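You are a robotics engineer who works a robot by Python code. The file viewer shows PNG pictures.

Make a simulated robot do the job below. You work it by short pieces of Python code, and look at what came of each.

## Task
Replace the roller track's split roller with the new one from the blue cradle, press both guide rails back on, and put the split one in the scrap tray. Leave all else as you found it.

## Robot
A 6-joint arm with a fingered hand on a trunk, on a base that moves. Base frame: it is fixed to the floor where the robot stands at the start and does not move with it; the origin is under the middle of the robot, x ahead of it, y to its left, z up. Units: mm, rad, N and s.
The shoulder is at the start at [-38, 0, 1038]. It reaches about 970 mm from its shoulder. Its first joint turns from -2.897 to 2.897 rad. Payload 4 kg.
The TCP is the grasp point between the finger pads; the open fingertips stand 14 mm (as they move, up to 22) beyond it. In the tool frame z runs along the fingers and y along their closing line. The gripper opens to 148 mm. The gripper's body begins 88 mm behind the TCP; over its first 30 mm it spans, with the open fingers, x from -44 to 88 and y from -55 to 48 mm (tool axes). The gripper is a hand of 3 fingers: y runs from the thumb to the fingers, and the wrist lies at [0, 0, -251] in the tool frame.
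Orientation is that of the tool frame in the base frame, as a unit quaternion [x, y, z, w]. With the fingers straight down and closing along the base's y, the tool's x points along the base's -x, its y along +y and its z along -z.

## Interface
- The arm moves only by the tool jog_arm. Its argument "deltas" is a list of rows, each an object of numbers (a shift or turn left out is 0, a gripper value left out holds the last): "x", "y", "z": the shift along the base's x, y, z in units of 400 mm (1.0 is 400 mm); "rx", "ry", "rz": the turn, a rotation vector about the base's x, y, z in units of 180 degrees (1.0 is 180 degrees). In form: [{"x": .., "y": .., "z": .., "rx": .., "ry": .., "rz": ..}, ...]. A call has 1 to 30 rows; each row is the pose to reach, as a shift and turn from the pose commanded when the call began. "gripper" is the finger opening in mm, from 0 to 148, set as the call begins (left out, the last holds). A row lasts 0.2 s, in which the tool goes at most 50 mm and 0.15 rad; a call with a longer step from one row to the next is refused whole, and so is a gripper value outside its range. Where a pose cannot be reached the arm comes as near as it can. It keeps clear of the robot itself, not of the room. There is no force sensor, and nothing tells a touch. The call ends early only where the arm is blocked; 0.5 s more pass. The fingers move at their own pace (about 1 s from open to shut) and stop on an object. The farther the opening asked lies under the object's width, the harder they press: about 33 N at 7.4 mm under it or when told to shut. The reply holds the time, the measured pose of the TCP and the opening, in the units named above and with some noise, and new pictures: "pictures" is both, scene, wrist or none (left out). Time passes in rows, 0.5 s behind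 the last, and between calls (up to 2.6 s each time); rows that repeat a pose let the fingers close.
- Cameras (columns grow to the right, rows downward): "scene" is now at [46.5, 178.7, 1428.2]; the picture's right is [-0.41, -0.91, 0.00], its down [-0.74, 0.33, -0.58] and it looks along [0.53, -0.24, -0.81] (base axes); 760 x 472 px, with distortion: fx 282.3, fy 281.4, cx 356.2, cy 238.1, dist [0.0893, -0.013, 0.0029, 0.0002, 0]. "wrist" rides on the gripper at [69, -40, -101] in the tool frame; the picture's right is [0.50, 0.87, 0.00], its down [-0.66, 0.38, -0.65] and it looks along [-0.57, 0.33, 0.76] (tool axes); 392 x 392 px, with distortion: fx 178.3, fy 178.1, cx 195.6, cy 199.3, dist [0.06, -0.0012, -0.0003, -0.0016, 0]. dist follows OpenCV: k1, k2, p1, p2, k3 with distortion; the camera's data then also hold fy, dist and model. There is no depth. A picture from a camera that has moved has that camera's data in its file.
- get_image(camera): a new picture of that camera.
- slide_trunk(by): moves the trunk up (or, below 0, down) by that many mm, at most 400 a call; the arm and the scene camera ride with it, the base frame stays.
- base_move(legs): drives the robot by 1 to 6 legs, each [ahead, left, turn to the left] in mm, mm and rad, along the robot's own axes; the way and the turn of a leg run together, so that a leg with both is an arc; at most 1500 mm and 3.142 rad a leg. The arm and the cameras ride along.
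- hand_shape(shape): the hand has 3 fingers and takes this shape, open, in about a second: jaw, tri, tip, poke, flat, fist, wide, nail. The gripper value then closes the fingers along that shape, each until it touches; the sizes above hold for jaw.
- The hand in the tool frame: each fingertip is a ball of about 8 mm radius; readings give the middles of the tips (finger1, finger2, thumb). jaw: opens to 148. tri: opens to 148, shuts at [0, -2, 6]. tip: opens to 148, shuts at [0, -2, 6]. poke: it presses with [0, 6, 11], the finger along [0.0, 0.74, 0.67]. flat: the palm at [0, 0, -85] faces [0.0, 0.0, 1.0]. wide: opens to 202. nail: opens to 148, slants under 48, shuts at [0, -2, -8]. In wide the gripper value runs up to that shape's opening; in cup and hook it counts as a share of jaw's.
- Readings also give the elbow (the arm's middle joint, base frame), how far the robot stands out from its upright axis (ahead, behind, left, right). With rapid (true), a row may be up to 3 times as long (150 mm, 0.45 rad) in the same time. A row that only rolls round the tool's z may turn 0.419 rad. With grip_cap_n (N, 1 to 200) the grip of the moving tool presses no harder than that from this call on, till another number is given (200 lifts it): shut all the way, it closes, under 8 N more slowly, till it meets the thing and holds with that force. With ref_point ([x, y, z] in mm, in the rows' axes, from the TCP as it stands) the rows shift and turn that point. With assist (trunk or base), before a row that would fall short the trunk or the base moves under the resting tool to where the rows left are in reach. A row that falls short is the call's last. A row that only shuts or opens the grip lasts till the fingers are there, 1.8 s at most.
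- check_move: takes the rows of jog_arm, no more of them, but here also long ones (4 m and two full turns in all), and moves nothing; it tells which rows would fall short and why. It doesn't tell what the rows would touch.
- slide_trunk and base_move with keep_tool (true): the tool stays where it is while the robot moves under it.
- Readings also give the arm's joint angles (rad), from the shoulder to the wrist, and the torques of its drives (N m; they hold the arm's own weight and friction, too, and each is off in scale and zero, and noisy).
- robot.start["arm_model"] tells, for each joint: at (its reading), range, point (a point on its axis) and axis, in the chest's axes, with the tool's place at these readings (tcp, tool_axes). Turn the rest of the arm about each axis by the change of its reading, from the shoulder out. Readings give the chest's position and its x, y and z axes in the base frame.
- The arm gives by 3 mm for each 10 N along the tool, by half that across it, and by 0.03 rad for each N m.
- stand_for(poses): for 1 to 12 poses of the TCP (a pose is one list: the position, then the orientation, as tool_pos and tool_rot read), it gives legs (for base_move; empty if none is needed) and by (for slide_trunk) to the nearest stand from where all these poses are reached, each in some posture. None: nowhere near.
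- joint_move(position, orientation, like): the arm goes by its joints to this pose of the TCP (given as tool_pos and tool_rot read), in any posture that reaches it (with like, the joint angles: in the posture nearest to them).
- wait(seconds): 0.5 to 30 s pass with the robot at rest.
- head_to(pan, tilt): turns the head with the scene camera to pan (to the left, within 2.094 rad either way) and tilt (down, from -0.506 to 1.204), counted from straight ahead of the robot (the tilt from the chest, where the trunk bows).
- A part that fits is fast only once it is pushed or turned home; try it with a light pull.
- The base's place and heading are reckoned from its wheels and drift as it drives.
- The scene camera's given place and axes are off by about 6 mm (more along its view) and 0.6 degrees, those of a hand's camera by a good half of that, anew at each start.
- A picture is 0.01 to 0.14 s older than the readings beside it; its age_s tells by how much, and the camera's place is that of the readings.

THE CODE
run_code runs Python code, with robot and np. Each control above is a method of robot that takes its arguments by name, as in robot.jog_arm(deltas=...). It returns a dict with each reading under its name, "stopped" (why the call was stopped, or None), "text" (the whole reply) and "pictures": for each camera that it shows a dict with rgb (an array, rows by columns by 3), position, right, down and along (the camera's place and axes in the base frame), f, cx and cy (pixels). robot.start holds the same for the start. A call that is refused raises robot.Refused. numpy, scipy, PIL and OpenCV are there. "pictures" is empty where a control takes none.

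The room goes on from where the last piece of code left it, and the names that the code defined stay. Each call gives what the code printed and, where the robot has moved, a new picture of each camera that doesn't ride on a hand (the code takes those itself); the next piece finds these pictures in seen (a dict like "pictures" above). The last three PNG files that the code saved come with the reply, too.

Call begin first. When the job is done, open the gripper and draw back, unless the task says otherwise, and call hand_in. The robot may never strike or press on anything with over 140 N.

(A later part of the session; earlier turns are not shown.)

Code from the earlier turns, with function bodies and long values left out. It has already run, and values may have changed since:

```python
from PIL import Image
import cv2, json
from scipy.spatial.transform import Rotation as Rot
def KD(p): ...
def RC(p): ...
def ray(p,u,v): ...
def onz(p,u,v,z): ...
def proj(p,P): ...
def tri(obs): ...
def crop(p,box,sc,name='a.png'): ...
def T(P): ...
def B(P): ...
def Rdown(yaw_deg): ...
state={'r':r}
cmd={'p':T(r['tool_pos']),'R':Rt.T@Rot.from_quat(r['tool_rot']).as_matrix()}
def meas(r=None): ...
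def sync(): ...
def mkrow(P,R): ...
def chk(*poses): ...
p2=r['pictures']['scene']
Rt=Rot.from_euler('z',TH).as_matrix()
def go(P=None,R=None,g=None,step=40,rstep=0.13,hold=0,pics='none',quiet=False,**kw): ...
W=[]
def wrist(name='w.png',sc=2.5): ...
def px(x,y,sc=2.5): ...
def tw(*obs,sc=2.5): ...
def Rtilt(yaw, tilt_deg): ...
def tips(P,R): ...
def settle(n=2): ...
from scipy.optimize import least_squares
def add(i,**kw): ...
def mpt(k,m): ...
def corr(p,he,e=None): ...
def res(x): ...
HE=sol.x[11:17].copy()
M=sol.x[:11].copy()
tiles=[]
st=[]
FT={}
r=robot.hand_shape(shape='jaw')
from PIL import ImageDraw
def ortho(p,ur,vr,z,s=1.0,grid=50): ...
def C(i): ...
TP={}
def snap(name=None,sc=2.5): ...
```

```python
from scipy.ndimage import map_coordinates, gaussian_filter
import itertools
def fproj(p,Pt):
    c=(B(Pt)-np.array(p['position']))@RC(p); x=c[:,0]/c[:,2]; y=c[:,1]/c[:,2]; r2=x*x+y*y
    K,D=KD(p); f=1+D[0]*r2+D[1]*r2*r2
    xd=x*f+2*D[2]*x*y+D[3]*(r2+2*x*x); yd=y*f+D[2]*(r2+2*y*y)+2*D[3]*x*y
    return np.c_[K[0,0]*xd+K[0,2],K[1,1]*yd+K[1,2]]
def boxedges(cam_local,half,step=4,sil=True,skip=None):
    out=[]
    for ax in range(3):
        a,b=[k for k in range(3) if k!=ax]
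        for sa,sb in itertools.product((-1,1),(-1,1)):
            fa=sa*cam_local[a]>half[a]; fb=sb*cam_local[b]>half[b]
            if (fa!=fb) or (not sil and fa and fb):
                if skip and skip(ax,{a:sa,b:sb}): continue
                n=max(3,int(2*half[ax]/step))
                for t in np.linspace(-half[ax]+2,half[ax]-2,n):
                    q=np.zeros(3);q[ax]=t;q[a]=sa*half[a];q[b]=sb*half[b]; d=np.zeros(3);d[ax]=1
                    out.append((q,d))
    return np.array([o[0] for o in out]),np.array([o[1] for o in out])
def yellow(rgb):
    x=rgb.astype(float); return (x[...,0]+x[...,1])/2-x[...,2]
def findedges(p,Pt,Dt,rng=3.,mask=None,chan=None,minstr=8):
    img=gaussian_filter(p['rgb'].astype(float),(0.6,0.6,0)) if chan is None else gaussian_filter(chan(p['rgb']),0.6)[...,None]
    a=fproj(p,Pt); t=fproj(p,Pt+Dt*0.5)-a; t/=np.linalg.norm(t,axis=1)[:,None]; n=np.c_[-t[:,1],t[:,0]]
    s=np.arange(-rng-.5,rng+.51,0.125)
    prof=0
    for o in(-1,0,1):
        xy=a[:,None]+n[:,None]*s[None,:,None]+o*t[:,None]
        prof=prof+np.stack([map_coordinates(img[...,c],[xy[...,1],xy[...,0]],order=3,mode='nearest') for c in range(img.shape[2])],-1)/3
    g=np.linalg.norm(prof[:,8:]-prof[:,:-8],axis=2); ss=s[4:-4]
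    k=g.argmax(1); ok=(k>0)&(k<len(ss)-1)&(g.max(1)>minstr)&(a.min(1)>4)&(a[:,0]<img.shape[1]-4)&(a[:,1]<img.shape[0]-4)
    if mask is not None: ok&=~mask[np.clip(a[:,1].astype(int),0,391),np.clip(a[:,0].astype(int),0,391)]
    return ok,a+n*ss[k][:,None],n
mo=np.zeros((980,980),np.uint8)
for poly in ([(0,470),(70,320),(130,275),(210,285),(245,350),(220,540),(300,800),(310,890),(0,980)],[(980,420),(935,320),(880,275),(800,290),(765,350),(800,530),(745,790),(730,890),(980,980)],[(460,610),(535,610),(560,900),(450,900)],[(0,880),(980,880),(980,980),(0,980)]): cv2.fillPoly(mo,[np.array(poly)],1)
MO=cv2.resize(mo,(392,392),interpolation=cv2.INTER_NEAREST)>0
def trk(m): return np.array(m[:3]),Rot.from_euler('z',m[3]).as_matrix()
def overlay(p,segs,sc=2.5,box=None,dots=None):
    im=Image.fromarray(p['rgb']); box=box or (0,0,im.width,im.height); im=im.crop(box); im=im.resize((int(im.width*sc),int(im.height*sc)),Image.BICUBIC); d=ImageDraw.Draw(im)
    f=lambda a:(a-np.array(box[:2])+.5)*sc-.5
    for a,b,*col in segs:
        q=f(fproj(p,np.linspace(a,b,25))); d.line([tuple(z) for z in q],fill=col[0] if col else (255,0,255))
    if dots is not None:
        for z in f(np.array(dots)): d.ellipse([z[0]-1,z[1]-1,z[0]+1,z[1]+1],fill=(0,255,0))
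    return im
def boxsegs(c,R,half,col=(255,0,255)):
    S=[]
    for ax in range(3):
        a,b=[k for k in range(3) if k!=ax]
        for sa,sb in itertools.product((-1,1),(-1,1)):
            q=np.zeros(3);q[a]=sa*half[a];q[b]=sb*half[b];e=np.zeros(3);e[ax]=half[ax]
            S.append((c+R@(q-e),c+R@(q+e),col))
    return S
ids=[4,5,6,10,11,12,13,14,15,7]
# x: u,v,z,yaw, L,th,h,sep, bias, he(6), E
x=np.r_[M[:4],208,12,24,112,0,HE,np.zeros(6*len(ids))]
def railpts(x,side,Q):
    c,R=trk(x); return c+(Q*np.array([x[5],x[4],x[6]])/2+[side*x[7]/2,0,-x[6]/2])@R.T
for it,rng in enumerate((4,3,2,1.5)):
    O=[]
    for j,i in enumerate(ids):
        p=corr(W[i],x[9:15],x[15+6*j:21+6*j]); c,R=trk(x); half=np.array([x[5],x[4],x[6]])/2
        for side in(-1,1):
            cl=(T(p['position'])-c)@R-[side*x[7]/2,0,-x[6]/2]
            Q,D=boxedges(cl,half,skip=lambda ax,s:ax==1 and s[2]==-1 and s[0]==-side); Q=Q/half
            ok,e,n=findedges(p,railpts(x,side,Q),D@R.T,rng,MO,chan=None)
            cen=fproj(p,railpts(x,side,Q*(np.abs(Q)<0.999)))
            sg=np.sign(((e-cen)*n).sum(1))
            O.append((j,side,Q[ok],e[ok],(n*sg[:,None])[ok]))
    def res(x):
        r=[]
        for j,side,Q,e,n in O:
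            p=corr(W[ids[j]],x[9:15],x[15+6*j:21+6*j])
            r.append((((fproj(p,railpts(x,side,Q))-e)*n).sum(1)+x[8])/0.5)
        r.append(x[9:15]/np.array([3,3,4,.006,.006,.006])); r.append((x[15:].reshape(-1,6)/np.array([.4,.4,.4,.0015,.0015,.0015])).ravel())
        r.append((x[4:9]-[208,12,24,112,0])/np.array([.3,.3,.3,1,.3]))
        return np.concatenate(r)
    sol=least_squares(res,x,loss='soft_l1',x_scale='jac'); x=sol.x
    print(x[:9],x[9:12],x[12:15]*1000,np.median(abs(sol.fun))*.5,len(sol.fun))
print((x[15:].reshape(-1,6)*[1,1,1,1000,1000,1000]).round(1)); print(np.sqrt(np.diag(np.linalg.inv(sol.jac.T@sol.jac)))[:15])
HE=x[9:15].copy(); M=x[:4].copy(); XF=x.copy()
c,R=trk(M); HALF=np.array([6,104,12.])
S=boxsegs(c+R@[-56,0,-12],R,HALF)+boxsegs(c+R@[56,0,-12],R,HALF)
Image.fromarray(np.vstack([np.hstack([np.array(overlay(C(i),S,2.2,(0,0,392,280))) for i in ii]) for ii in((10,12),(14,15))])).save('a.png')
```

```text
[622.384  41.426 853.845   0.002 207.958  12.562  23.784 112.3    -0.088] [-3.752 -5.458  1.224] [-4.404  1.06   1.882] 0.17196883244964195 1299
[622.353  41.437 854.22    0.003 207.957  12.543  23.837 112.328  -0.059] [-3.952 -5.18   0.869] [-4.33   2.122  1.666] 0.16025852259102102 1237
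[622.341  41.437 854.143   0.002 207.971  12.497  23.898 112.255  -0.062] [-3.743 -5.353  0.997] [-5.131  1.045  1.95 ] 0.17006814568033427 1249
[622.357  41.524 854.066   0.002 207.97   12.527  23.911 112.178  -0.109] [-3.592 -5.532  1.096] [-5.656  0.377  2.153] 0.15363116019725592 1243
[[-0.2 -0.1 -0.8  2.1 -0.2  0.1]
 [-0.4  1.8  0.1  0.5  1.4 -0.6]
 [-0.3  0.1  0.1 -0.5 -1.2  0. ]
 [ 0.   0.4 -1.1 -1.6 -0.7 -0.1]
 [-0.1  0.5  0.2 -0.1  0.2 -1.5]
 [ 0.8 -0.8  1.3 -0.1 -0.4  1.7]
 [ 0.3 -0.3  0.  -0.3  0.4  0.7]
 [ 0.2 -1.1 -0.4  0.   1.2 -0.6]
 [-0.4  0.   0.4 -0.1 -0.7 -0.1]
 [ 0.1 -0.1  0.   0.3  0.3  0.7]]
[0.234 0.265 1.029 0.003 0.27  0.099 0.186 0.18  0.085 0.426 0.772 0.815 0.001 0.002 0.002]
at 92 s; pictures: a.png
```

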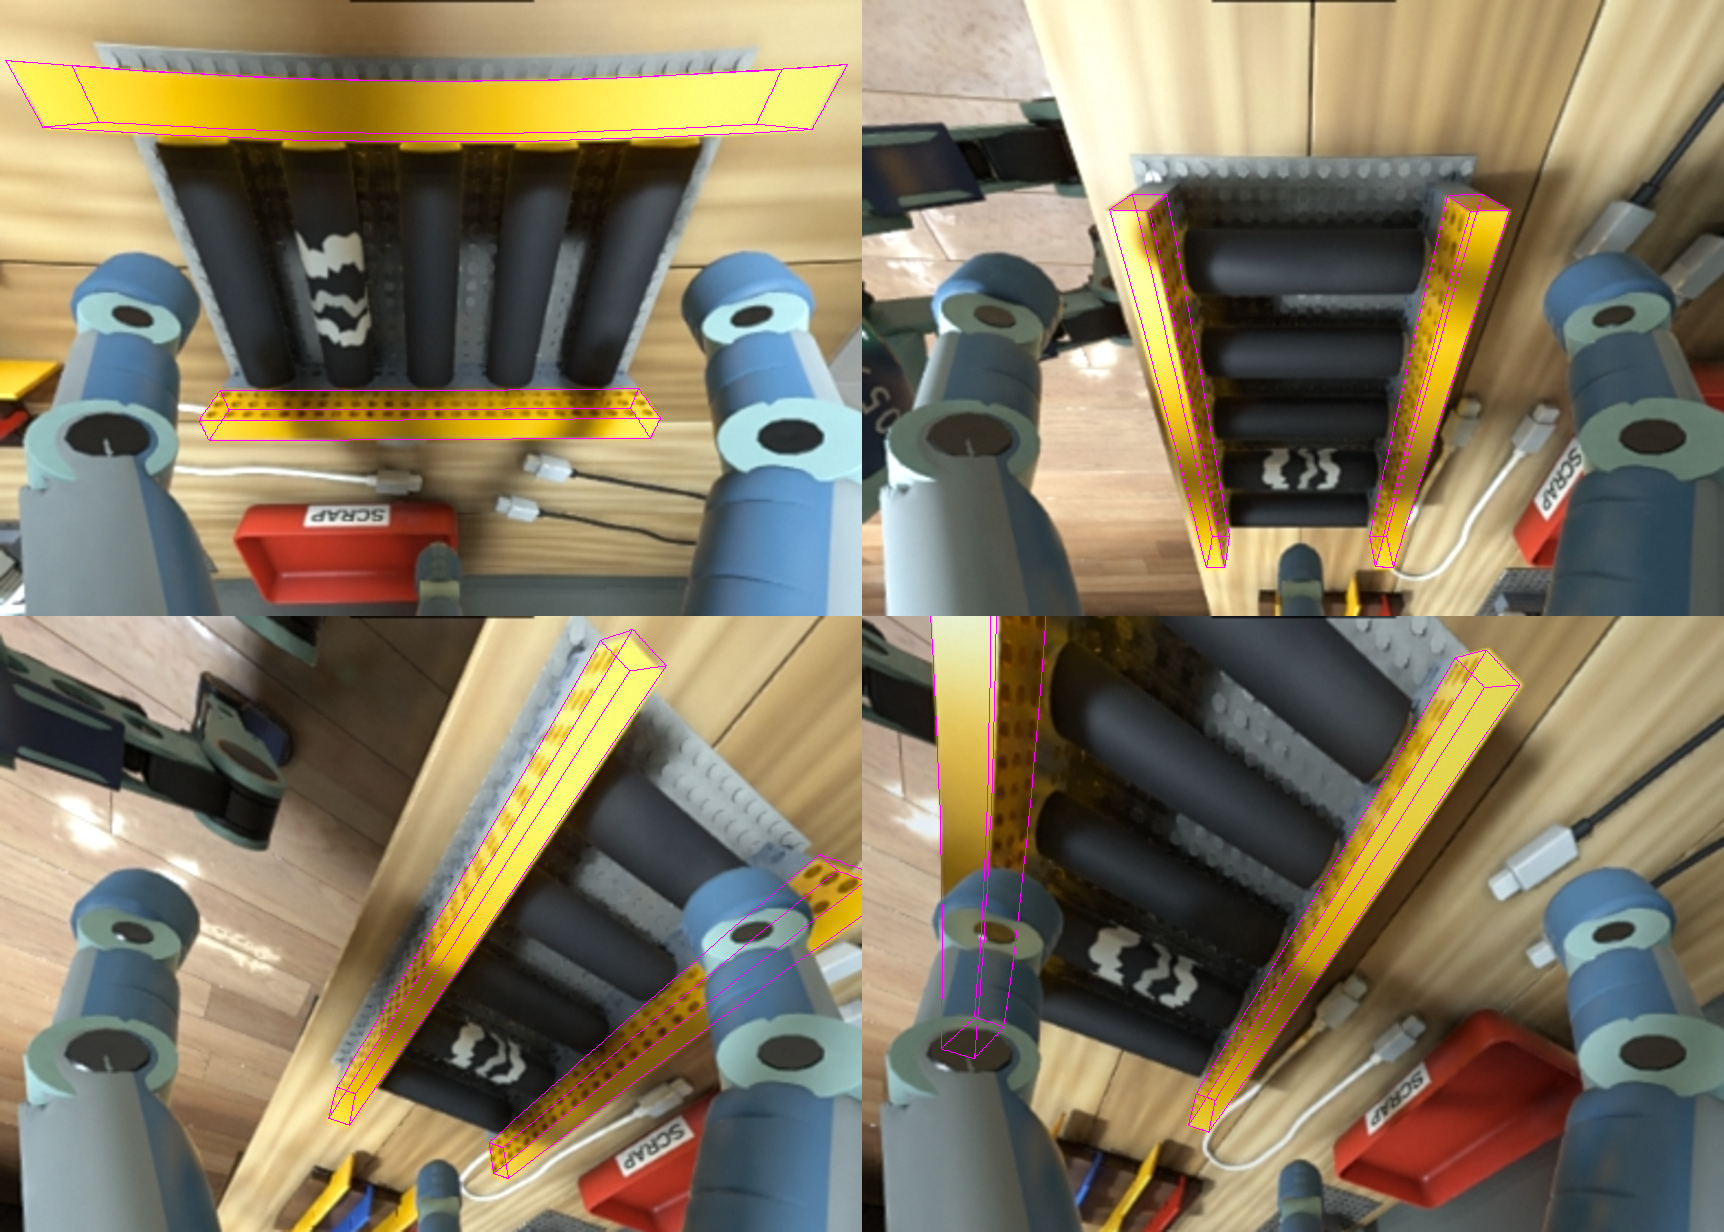

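```python
def CE(i):
    return corr(W[i],HE,XF[15+6*ids.index(i):21+6*ids.index(i)]) if i in ids else C(i)
def onplane(p,x,y,ax,val,sc=2.5):
    o,d=ray(p,*px(x,y,sc)); o,d=T(o),T(d); return o+d*(val-o[ax])/d[ax]
def tw(*obs,sc=2.5):
    X,e=tri([(CE(i),*px(x,y,sc)) for i,x,y in obs]); return T(X),e
def rect(p,o,ex,ey,w,h,s=6):
    # picture of the plane o+a*ex+b*ey, a in [0,w], b in [0,h]
    a,b=np.meshgrid((np.arange(int(w*s))+.5)/s,(np.arange(int(h*s))+.5)/s)
    P=np.array(o,float)+a[...,None]*np.array(ex,float)+b[...,None]*np.array(ey,float)
    q=fproj(p,P.reshape(-1,3)).reshape(*a.shape,2).astype('f4')
    return cv2.remap(p['rgb'],q[...,0],q[...,1],cv2.INTER_CUBIC)
Image.fromarray(np.vstack([rect(CE(4),[560.2,160,860],[0,-1,0],[0,0,-1],240,65,7),rect(CE(14),[560.2,160,860],[0,-1,0],[0,0,-1],240,65,7)])).save('a.png')
print('new near pin',tw((8,511,229),(9,663,414)),'far',tw((8,522,474),(9,448,491)),'cap',tw((8,513,261),(9,643,420)))
print('plate',tw((4,151,128),(2,221,156)),tw((4,845,126),(5,294,133)),'table screw',tw((8,678,342),(9,588,529)),tw((8,637,485),(9,461,560)))
crop(W[8],(160,80,250,200),8,'b.png');crop(W[9],(170,135,280,215),8,'c.png')
```

```text
new near pin (array([711.696, 391.684, 816.232]), [0.6, 0.6]) far (array([833.829, 401.871, 816.   ]), [0.3, 0.3]) cap (array([722.124, 392.44 , 816.054]), [0.2, 0.2])
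plate (array([554.384, -70.68 , 801.242]), [0.2, 0.2]) (array([554.118, 153.614, 800.723]), [0.5, 0.5]) table screw (array([763.748, 477.677, 799.38 ]), [0.7, 0.7]) (array([856.943, 478.195, 798.719]), [0.8, 0.8])
at 92 s; pictures: a.png, b.png, c.png
```

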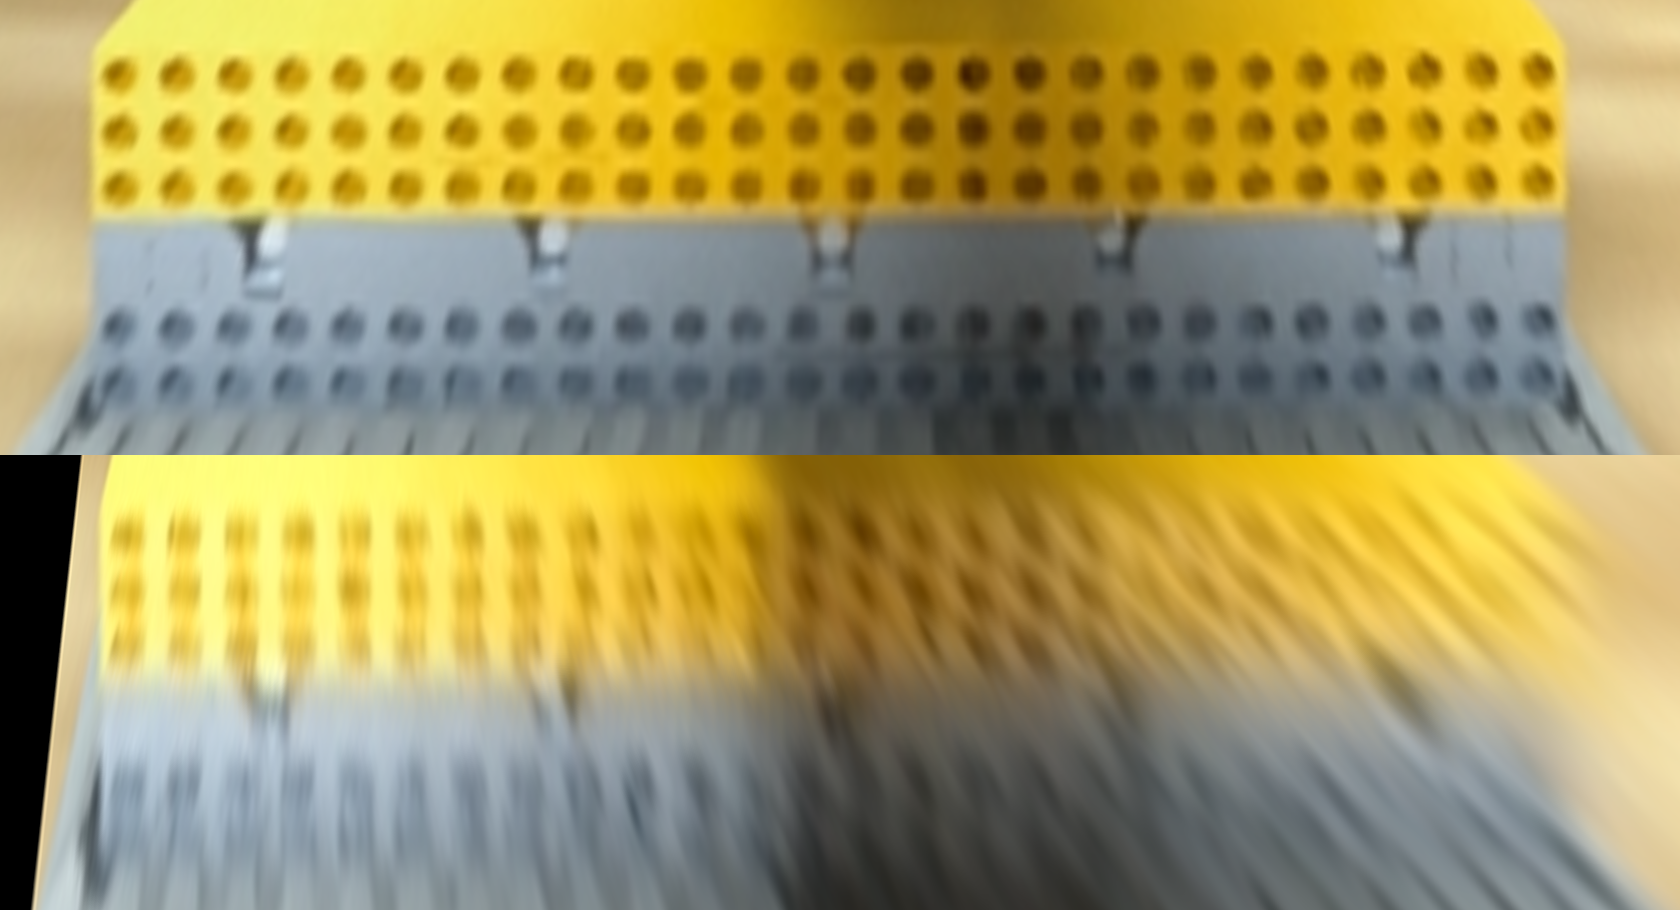

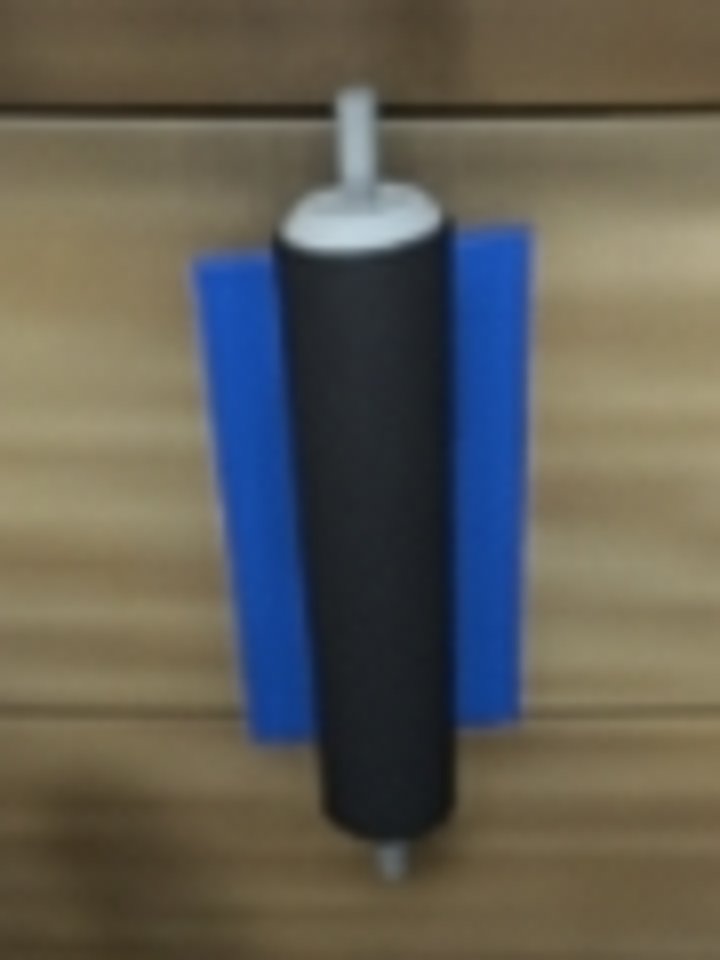

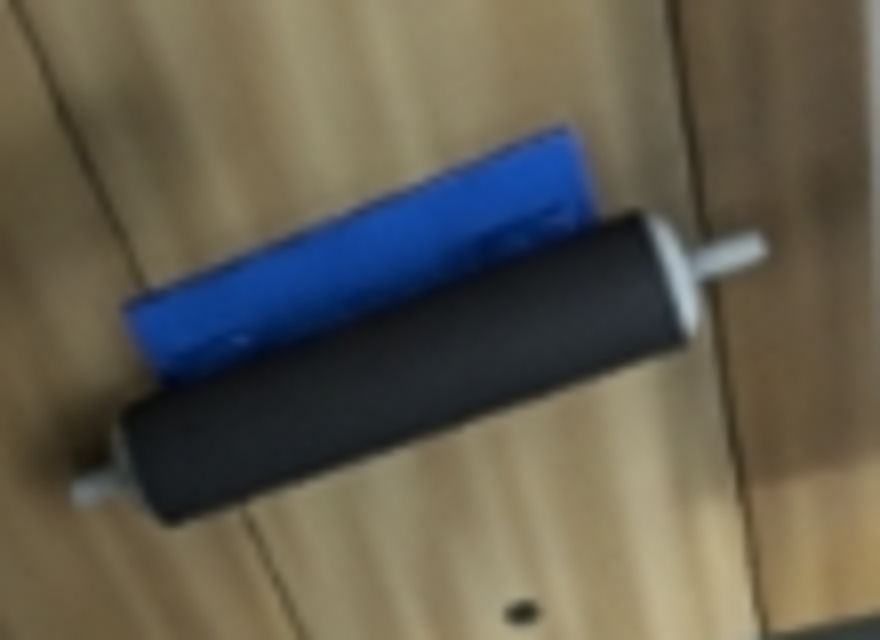

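```python
def avg(n=3):
    P=[];Rs=[]
    for _ in range(n):
        r=go(hold=0,quiet=True); a,b=meas(); P.append(a);Rs.append(b)
    return np.mean(P,0),Rot.from_matrix(Rs).mean().as_matrix()
OFF={'p':np.zeros(3),'w':np.zeros(3)}
def goto(P,R,n=2,tol=0.4,**kw):
    P=np.array(P,float)
    go(P+OFF['p'],Rot.from_rotvec(OFF['w']).as_matrix()@R,hold=2,quiet=True,**kw)
    for k in range(n+1):
        mp,mR=avg(2); e=P-mp; w=Rot.from_matrix(R@mR.T).as_rotvec()
        if k==n or (np.abs(e).max()<tol and np.abs(w).max()<0.002): break
        OFF['p']+=e*0.9; OFF['w']+=w*0.9
        go(P+OFF['p'],Rot.from_rotvec(OFF['w']).as_matrix()@R,hold=1,quiet=True)
    print('at',mp,'err',-e,'rerr',(-w*1000).round(1),'k',k,'off',OFF['p'],'gap',state['r']['finger_gap'])
RT=Rot.from_euler('z',M[3]).as_matrix()
RN=RT@Rdown(0)
go([571,41.5,890],RN,g=50,hold=2)
for k in range(8):
    r=go(hold=0,quiet=True); a,b=meas(); print(r['time'],a,(Rot.from_matrix(b@RN.T).as_rotvec()*1000).round(1),r['robot x, y, heading'],r['chest position'],r['joint angles'],r['joint torques'])
goto([571,41.5,880],RN)
snap('a.png')
```

```text
t 93.8 pos [568.484  40.549 887.   ] err [-2.516 -0.951 -3.   ] rerr [0.002, -0.004, 0.002] gap 71.0 tq [0.63, -11.98, -0.38, -5.07, 0.04, -0.05, 0.0]
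94.5 [568.578  40.583 887.   ] [ 2.1 -3.9  2.4] [236.6, -79.8, -0.329] [175.8, -58.7, 1043.6] [-0.087, 0.042, 0.0, 2.285, -0.024, 0.627, 0.119] [0.68, -11.94, -0.46, -4.71, 0.01, -0.05, 0.02]
94.9 [568.672  40.616 887.   ] [ 2.1 -3.9  2.4] [236.6, -79.8, -0.329] [175.8, -58.7, 1043.6] [-0.087, 0.042, 0.0, 2.285, -0.024, 0.627, 0.119] [0.23, -11.96, -0.5, -4.75, -0.01, 0.01, 0.06]
95.2 [568.578  40.583 887.   ] [ 2.1 -3.9  2.4] [236.6, -79.8, -0.329] [175.8, -58.7, 1043.6] [-0.087, 0.042, 0.0, 2.285, -0.024, 0.627, 0.119] [0.55, -11.62, -0.34, -5.18, -0.03, -0.05, 0.01]
95.5 [568.578  40.583 887.   ] [ 2.1 -3.9  2.4] [236.6, -79.8, -0.329] [175.8, -58.7, 1043.6] [-0.087, 0.042, 0.0, 2.285, -0.024, 0.627, 0.119] [0.32, -11.89, -0.54, -5.31, -0.01, -0.11, 0.01]
95.8 [568.672  40.616 887.   ] [ 2.1 -3.9  2.4] [236.6, -79.8, -0.329] [175.8, -58.7, 1043.6] [-0.087, 0.042, 0.0, 2.285, -0.024, 0.627, 0.119] [0.53, -12.0, -0.13, -5.42, -0.01, -0.01, -0.02]
96.1 [568.672  40.616 887.   ] [ 2.1 -3.9  2.4] [236.6, -79.8, -0.329] [175.8, -58.7, 1043.6] [-0.087, 0.042, 0.0, 2.285, -0.024, 0.627, 0.119] [0.24, -12.17, -0.7, -5.19, -0.05, -0.11, 0.02]
96.4 [568.578  40.583 887.   ] [ 2.1 -3.9  2.4] [236.6, -79.8, -0.329] [175.8, -58.7, 1043.6] [-0.087, 0.042, 0.0, 2.285, -0.024, 0.627, 0.119] [0.89, -11.81, -0.55, -5.38, -0.08, -0.1, 0.0]
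96.7 [568.578  40.583 887.   ] [ 2.1 -3.9  2.4] [236.6, -79.8, -0.329] [175.8, -58.7, 1043.6] [-0.087, 0.042, 0.0, 2.285, -0.024, 0.627, 0.119] [0.55, -11.88, -0.5, -4.91, -0.02, -0.01, 0.04]
at [571.334  41.785 879.1  ] err [ 0.334  0.285 -0.9  ] rerr [0.7 4.4 2.4] k 2 off [1.171 0.41  1.485] gap 50.1
W 16 tcp [571.334  41.785 879.1  ] gap 50.1
at 101 s; pictures: scene, a.png
```

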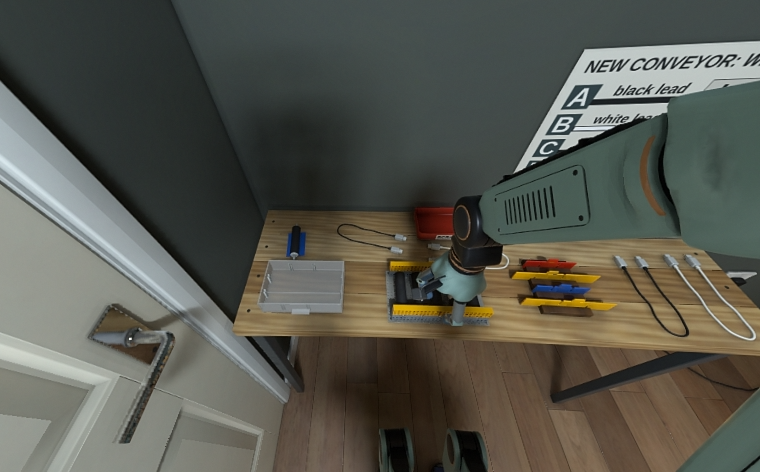

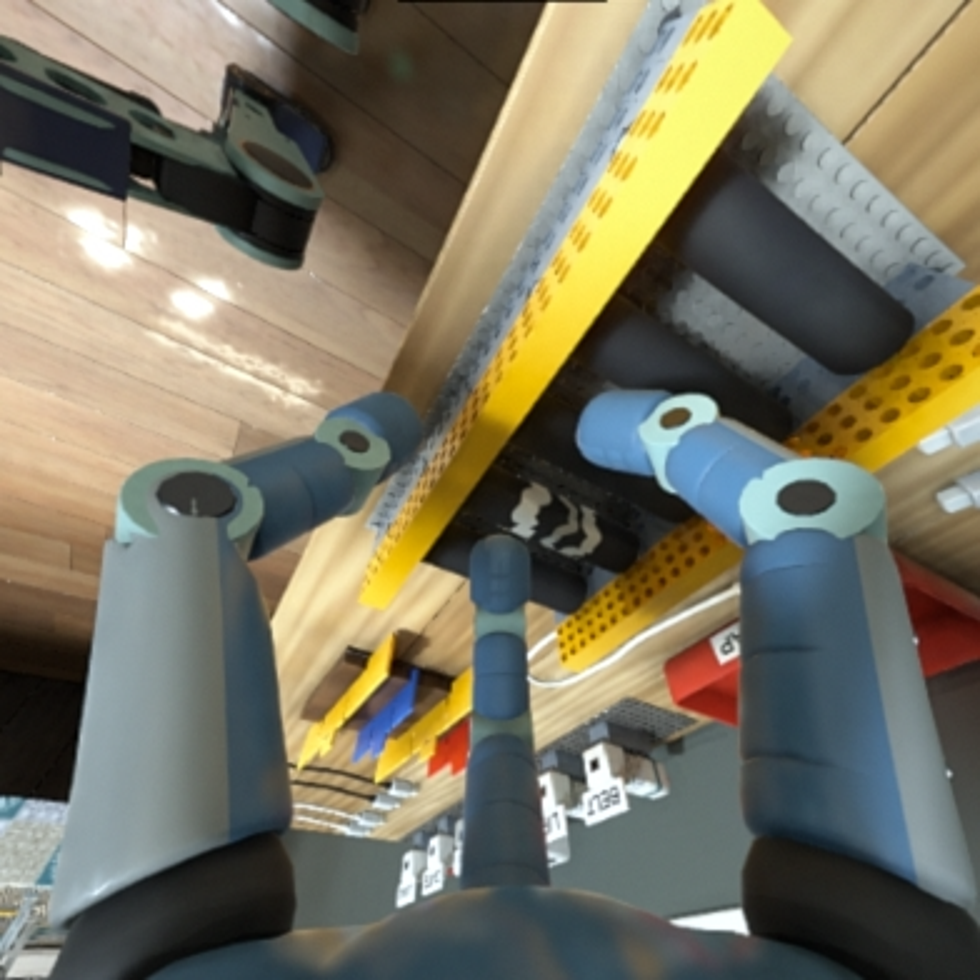

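```python
OFF['w']*=0.5
goto([571,41.5,850],RN,step=10,n=1)
r=go(g=0,hold=8,grip_cap_n=8); print(r['fingertips'])
r=go(g=0,hold=4,grip_cap_n=200); print(r['fingertips'])
iN=snap('a.png')
```

```text
at [570.837  41.394 850.75 ] err [-0.163 -0.106  0.75 ] rerr [ 0.5 -2.8  2.4] k 1 off [ 2.374 -0.837  2.34 ] gap 50.1
t 107.0 pos [572.748  40.806 850.3  ] err [-0.625  0.143 -2.04 ] rerr [0.005, -0.003, 0.007] gap 12.8 tq [1.0, -12.75, -0.3, -3.03, -0.08, 0.66, 0.04]
[[6.3, 5.7, 6.5], [-7.8, 5.9, 4.7], [-0.2, -17.8, 5.5]]
t 108.1 pos [572.526  40.833 849.4  ] err [-0.847  0.169 -2.94 ] rerr [0.005, -0.003, 0.007] gap 13.3 tq [0.45, -14.07, -0.62, -3.48, 0.02, 0.66, 0.01]
[[5.1, 5.2, 4.8], [-5.1, 5.3, 4.1], [-0.2, -16.6, 4.9]]
W 17 tcp [572.621  40.866 849.4  ] gap 13.2
at 109 s; pictures: scene, a.png
```

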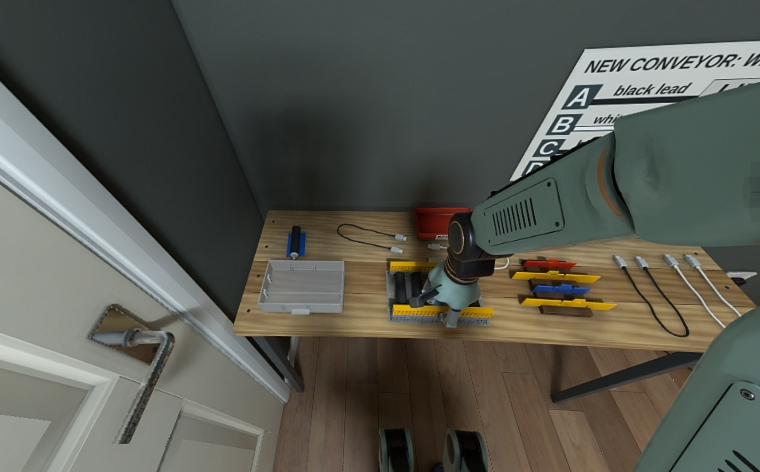

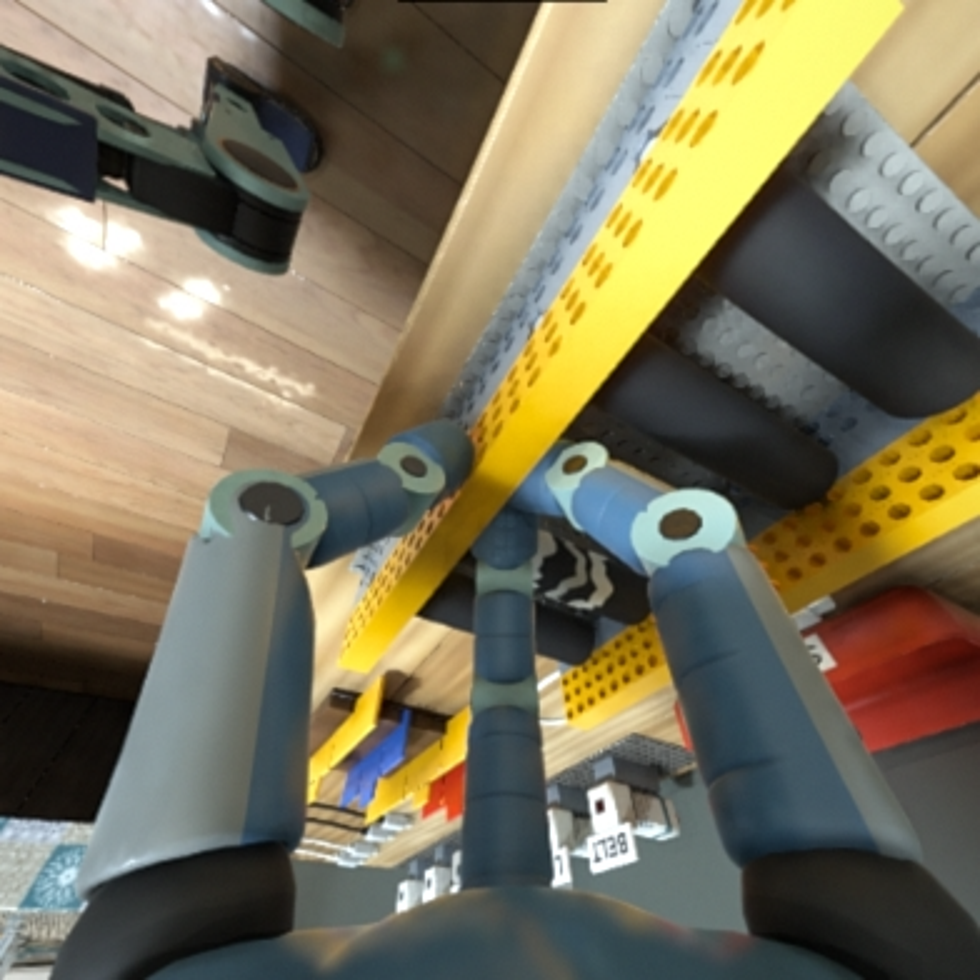

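```python
def rel(d,**kw): return go(cmd['p']+np.array(d,float),**kw)
for k in range(5):
    r=rel([0,0,2],step=1,hold=1); print('   ',r['fingertips'])
snap('a.png')
```

```text
t 109.8 pos [571.981  41.168 852.7  ] err [-1.393  0.505 -1.64 ] rerr [0.006, -0.005, 0.01] gap 13.3 tq [0.91, -13.3, -0.89, -4.12, -0.15, 0.41, 0.06]
    [[5.1, 5.2, 4.8], [-5.1, 5.3, 4.1], [-0.2, -16.6, 4.9]]
t 110.6 pos [572.316  41.713 853.5  ] err [-1.058  1.05  -2.84 ] rerr [0.006, -0.005, 0.01] gap 13.3 tq [0.56, -12.43, -0.7, -4.84, -0.09, 0.02, 0.09]
    [[5.1, 5.2, 4.8], [-5.1, 5.3, 4.1], [-0.2, -16.6, 4.9]]
t 111.7 pos [572.176  40.919 857.1  ] err [-1.197  0.256 -1.24 ] rerr [0.003, -0.002, 0.007] gap 13.2 tq [0.67, -12.97, -0.68, -4.72, 0.01, -0.13, 0.03]
    [[3.7, 4.8, 5.2], [-5.1, 5.3, 4.1], [-0.2, -16.6, 4.9]]
t 112.8 pos [572.512  41.465 859.   ] err [-0.862  0.802 -1.34 ] rerr [0.003, -0.002, 0.007] gap 13.3 tq [0.48, -12.95, -0.55, -4.53, -0.02, -0.14, -0.01]
    [[3.7, 4.8, 5.2], [-5.1, 5.3, 4.1], [-0.2, -16.6, 4.9]]
t 113.9 pos [573.204  41.607 859.6  ] err [-0.17   0.944 -2.74 ] rerr [0.003, -0.002, 0.007] gap 13.7 tq [0.38, -12.89, -0.36, -4.52, -0.07, -0.12, 0.01]
    [[4.4, 4.5, 5.2], [-5.3, 3.6, 4.1], [0.0, -17.7, 4.7]]
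W 18 tcp [573.11   41.574 859.6  ] gap 13.8
at 115 s; pictures: scene, a.png
```

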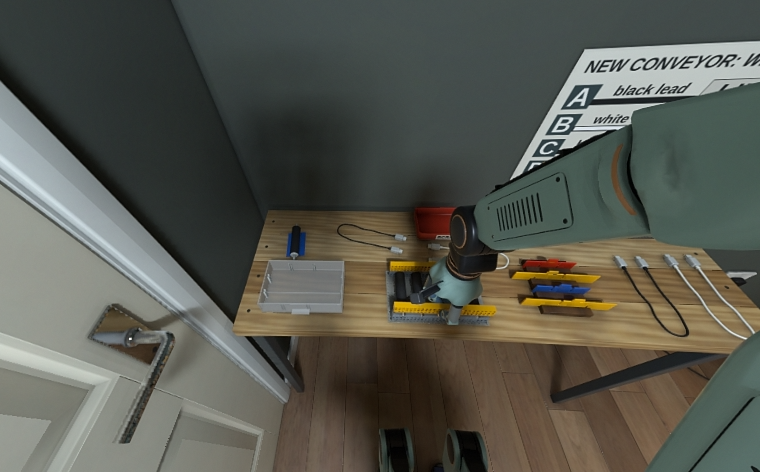

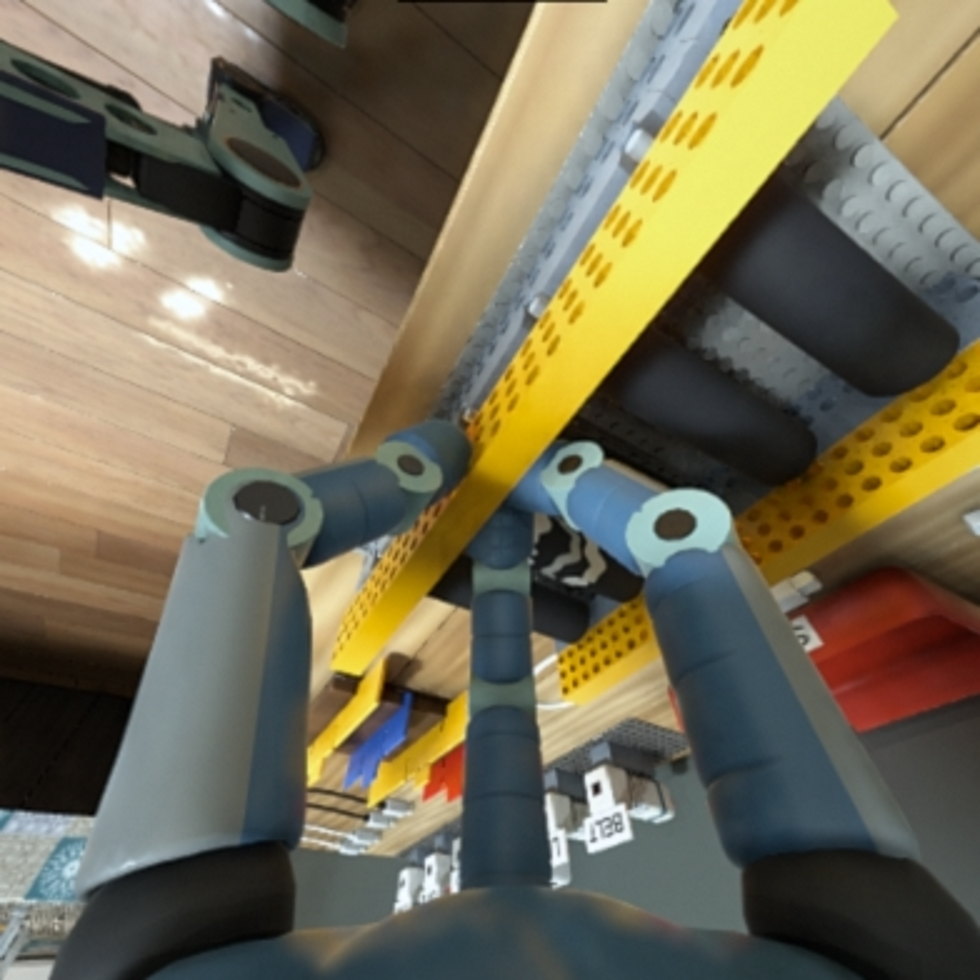

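```python
rel([0,0,20],step=4); rel([30,0,30],step=8,hold=2)
snap('a.png')
r=robot.head_to(pan=-0.3,tilt=1.0)
c=proj(r['pictures']['scene'],B([590,41,860]))[0].astype(int)
crop(r['pictures']['scene'],(c[0]-80,c[1]-60,c[0]+80,c[1]+50),8,'b.png')
```

```text
t 116.5 pos [571.438  40.016 880.4  ] err [-1.936 -0.647 -1.94 ] rerr [0.003, -0.002, 0.007] gap 13.8 tq [0.61, -11.87, -0.65, -5.06, -0.06, -0.19, 0.03]
t 118.6 pos [602.07   40.824 910.8  ] err [-1.304  0.16  -1.54 ] rerr [0.003, -0.002, 0.007] gap 14.2 tq [0.35, -13.04, -0.73, -5.44, -0.03, -0.15, -0.01]
W 19 tcp [602.036  40.918 910.8  ] gap 14.2
at 121 s; pictures: scene, a.png, b.png
```

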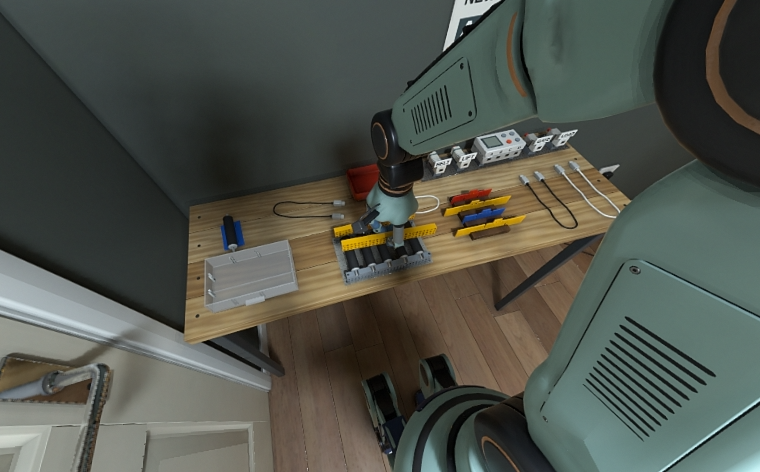

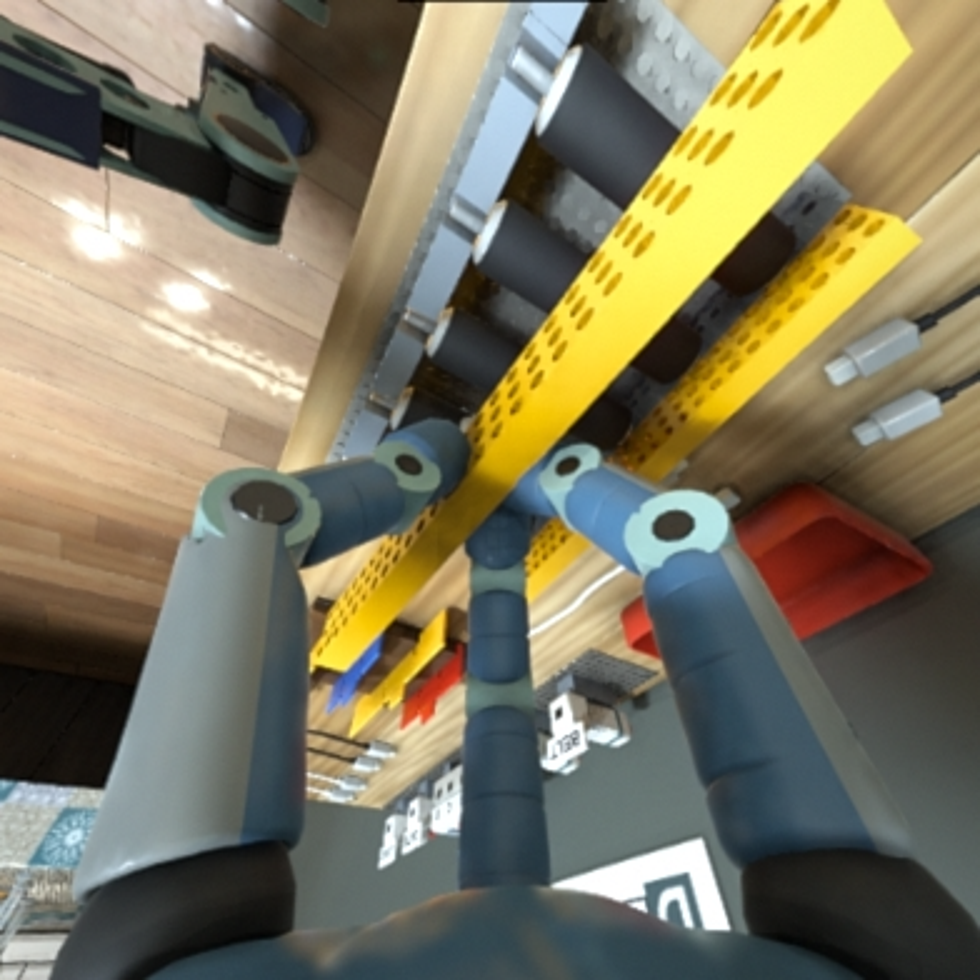

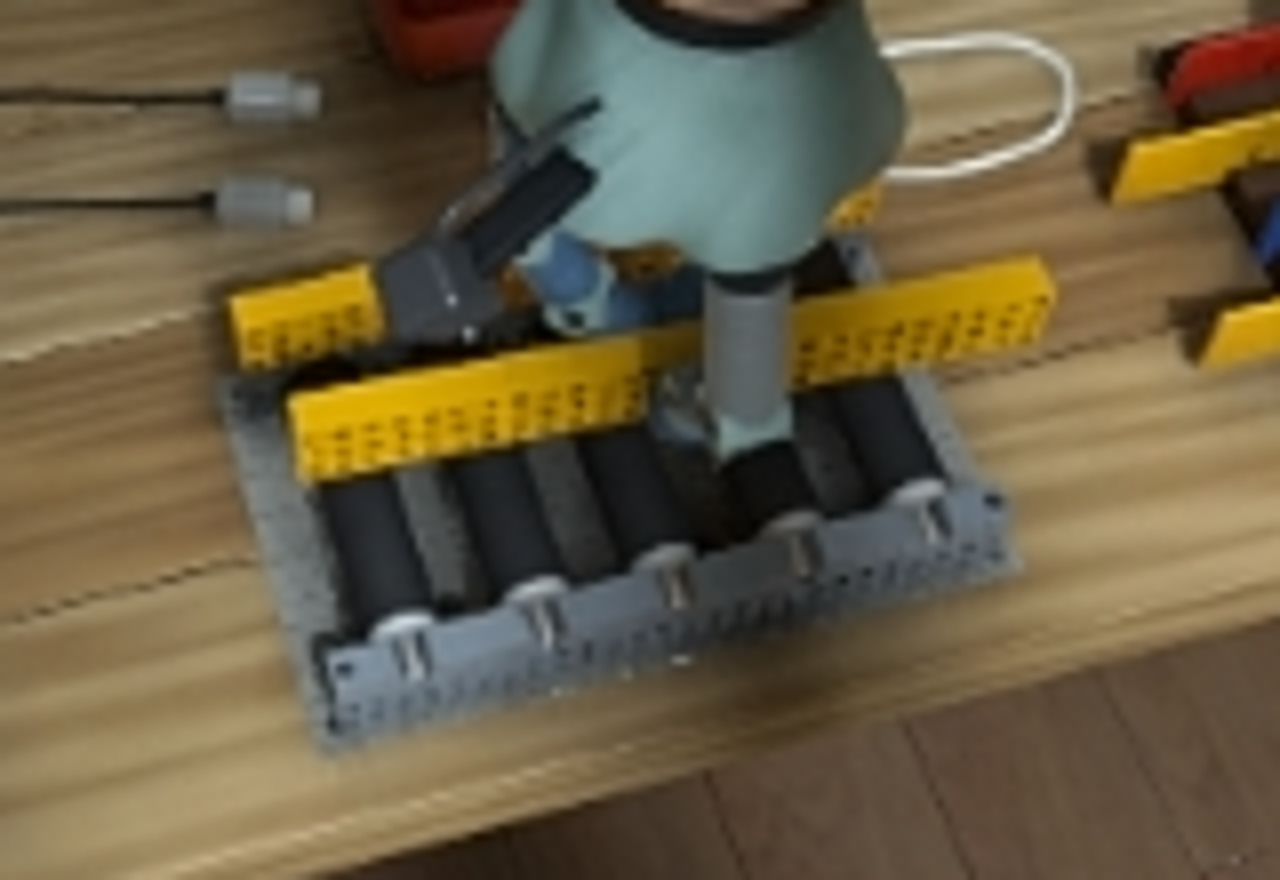

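```python
def fitbox(p,c0,R0,half=HALF,mask=None,rngs=(8,5,3,2),prior=(5,5,5,.1,.1,.1),sil=True,skip=None,chan=yellow,verbose=True,minstr=12):
    x=np.zeros(6); f=lambda x:(c0+x[:3],Rot.from_rotvec(x[3:]).as_matrix()@R0)
    for rng in rngs:
        c,R=f(x); Q,D=boxedges((T(p['position'])-c)@R,half,step=2.5,sil=sil,skip=skip)
        ok,e,n=findedges(p,c+Q@R.T,D@R.T,rng,mask,chan=chan,minstr=minstr); Q,e,n=Q[ok],e[ok],n[ok]
        def res(x):
            c,R=f(x); return np.r_[((fproj(p,c+Q@R.T)-e)*n).sum(1)/0.4,x/np.array(prior)]
        sol=least_squares(res,x,loss='cauchy',x_scale='jac',f_scale=max(1,rng/2)); x=sol.x
    c,R=f(x)
    if verbose: print('box',c,'rot(mrad)',(Rot.from_matrix(R@RT.T).as_rotvec()*1000).round(1),'n',len(Q),'med',(np.median(abs(sol.fun))*.4).round(2))
    return c,R,e
def toolpose(p):
    # tool pose in table axes from the (finer) camera data
    U,_,Vt=np.linalg.svd(RC(p)); Rc=Rt.T@U@Vt; R=Rc@RCT.T; return T(p['position'])-R@PCT,R
Rs=[];Ps=[]
for i,r in TP.items():
    a,b=meas(r); Rs.append(b.T@Rt.T@RC(W[i])); Ps.append(b.T@(T(W[i]['position'])-a))
RCT=Rot.from_matrix(Rs).mean().as_matrix(); PCT=np.mean(Ps,0); print(RCT,PCT)
mg=np.zeros((980,980),np.uint8)
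for poly in ([(60,980),(180,470),(380,410),(480,410),(485,490),(330,580),(310,980)],[(490,490),(540,430),(620,430),(750,500),(930,860),(980,980),(440,980),(455,520)]): cv2.fillPoly(mg,[np.array(poly)],1)
MG=cv2.resize(mg,(392,392),interpolation=cv2.INTER_NEAREST)>0
c,R=trk(M); cN=c+R@[-56,0,-12]; cF=c+R@[56,0,-12]
cc,RR,e=fitbox(C(17),cN,RT,mask=MG); tp,tR=toolpose(W[17]); IH=(tR.T@(cc-tp),tR.T@RR); print(IH[0])
def inhand(i,show=None,**kw):
    global IH
    tp,tR=toolpose(W[i]); cc,RR,e=fitbox(C(i),tp+tR@IH[0],tR@IH[1],mask=MG,**kw); IH=(tR.T@(cc-tp),tR.T@RR); print('  in hand',IH[0],(Rot.from_matrix(Rdown(0)@IH[1]).as_rotvec()*1000).round(1))
    if show: overlay(C(i),boxsegs(cc,RR,HALF),dots=e).save(show)
    return cc,RR
inhand(18); inhand(19,rngs=(10,8,5,3,2))
go([625,95,900],step=10,hold=1); i=snap(); inhand(i,'a.png')
crop(W[i],(150,0,280,110),8,'b.png')
```

```text
[[ 0.5   -0.656 -0.566]
 [ 0.866  0.377  0.328]
 [-0.002 -0.654  0.756]] [  69.148  -39.961 -101.182]
box [566.503  41.541 842.446] rot(mrad) [10.3 13.5  0.6] n 128 med 0.12
[-1.218 -6.917  5.971]
box [565.129  37.695 855.357] rot(mrad) [  8.8  23.7 -13.5] n 129 med 0.12
  in hand [-4.207 -8.148  5.864] [  7.3  27.1 -15. ]
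box [593.673  37.498 903.234] rot(mrad) [  5.7  42.4 -66.5] n 111 med 0.13
  in hand [-3.949 -8.667  6.253] [  4.1  45.1 -68.8]
t 122.8 pos [623.599  97.122 897.9  ] err [-1.401  2.122 -2.1  ] rerr [0.003, -0.002, 0.007] gap 14.1 tq [0.65, -15.12, -0.7, -5.65, 0.0, -0.21, -0.02]
W 20 tcp [623.505  97.088 898.   ] gap 14.3
box [614.348  94.691 891.695] rot(mrad) [ -6.8  45.3 -82.3] n 109 med 0.19
  in hand [-1.579 -8.678  5.985] [ -7.8  49.4 -85.9]
at 124 s; pictures: scene, a.png, b.png
```

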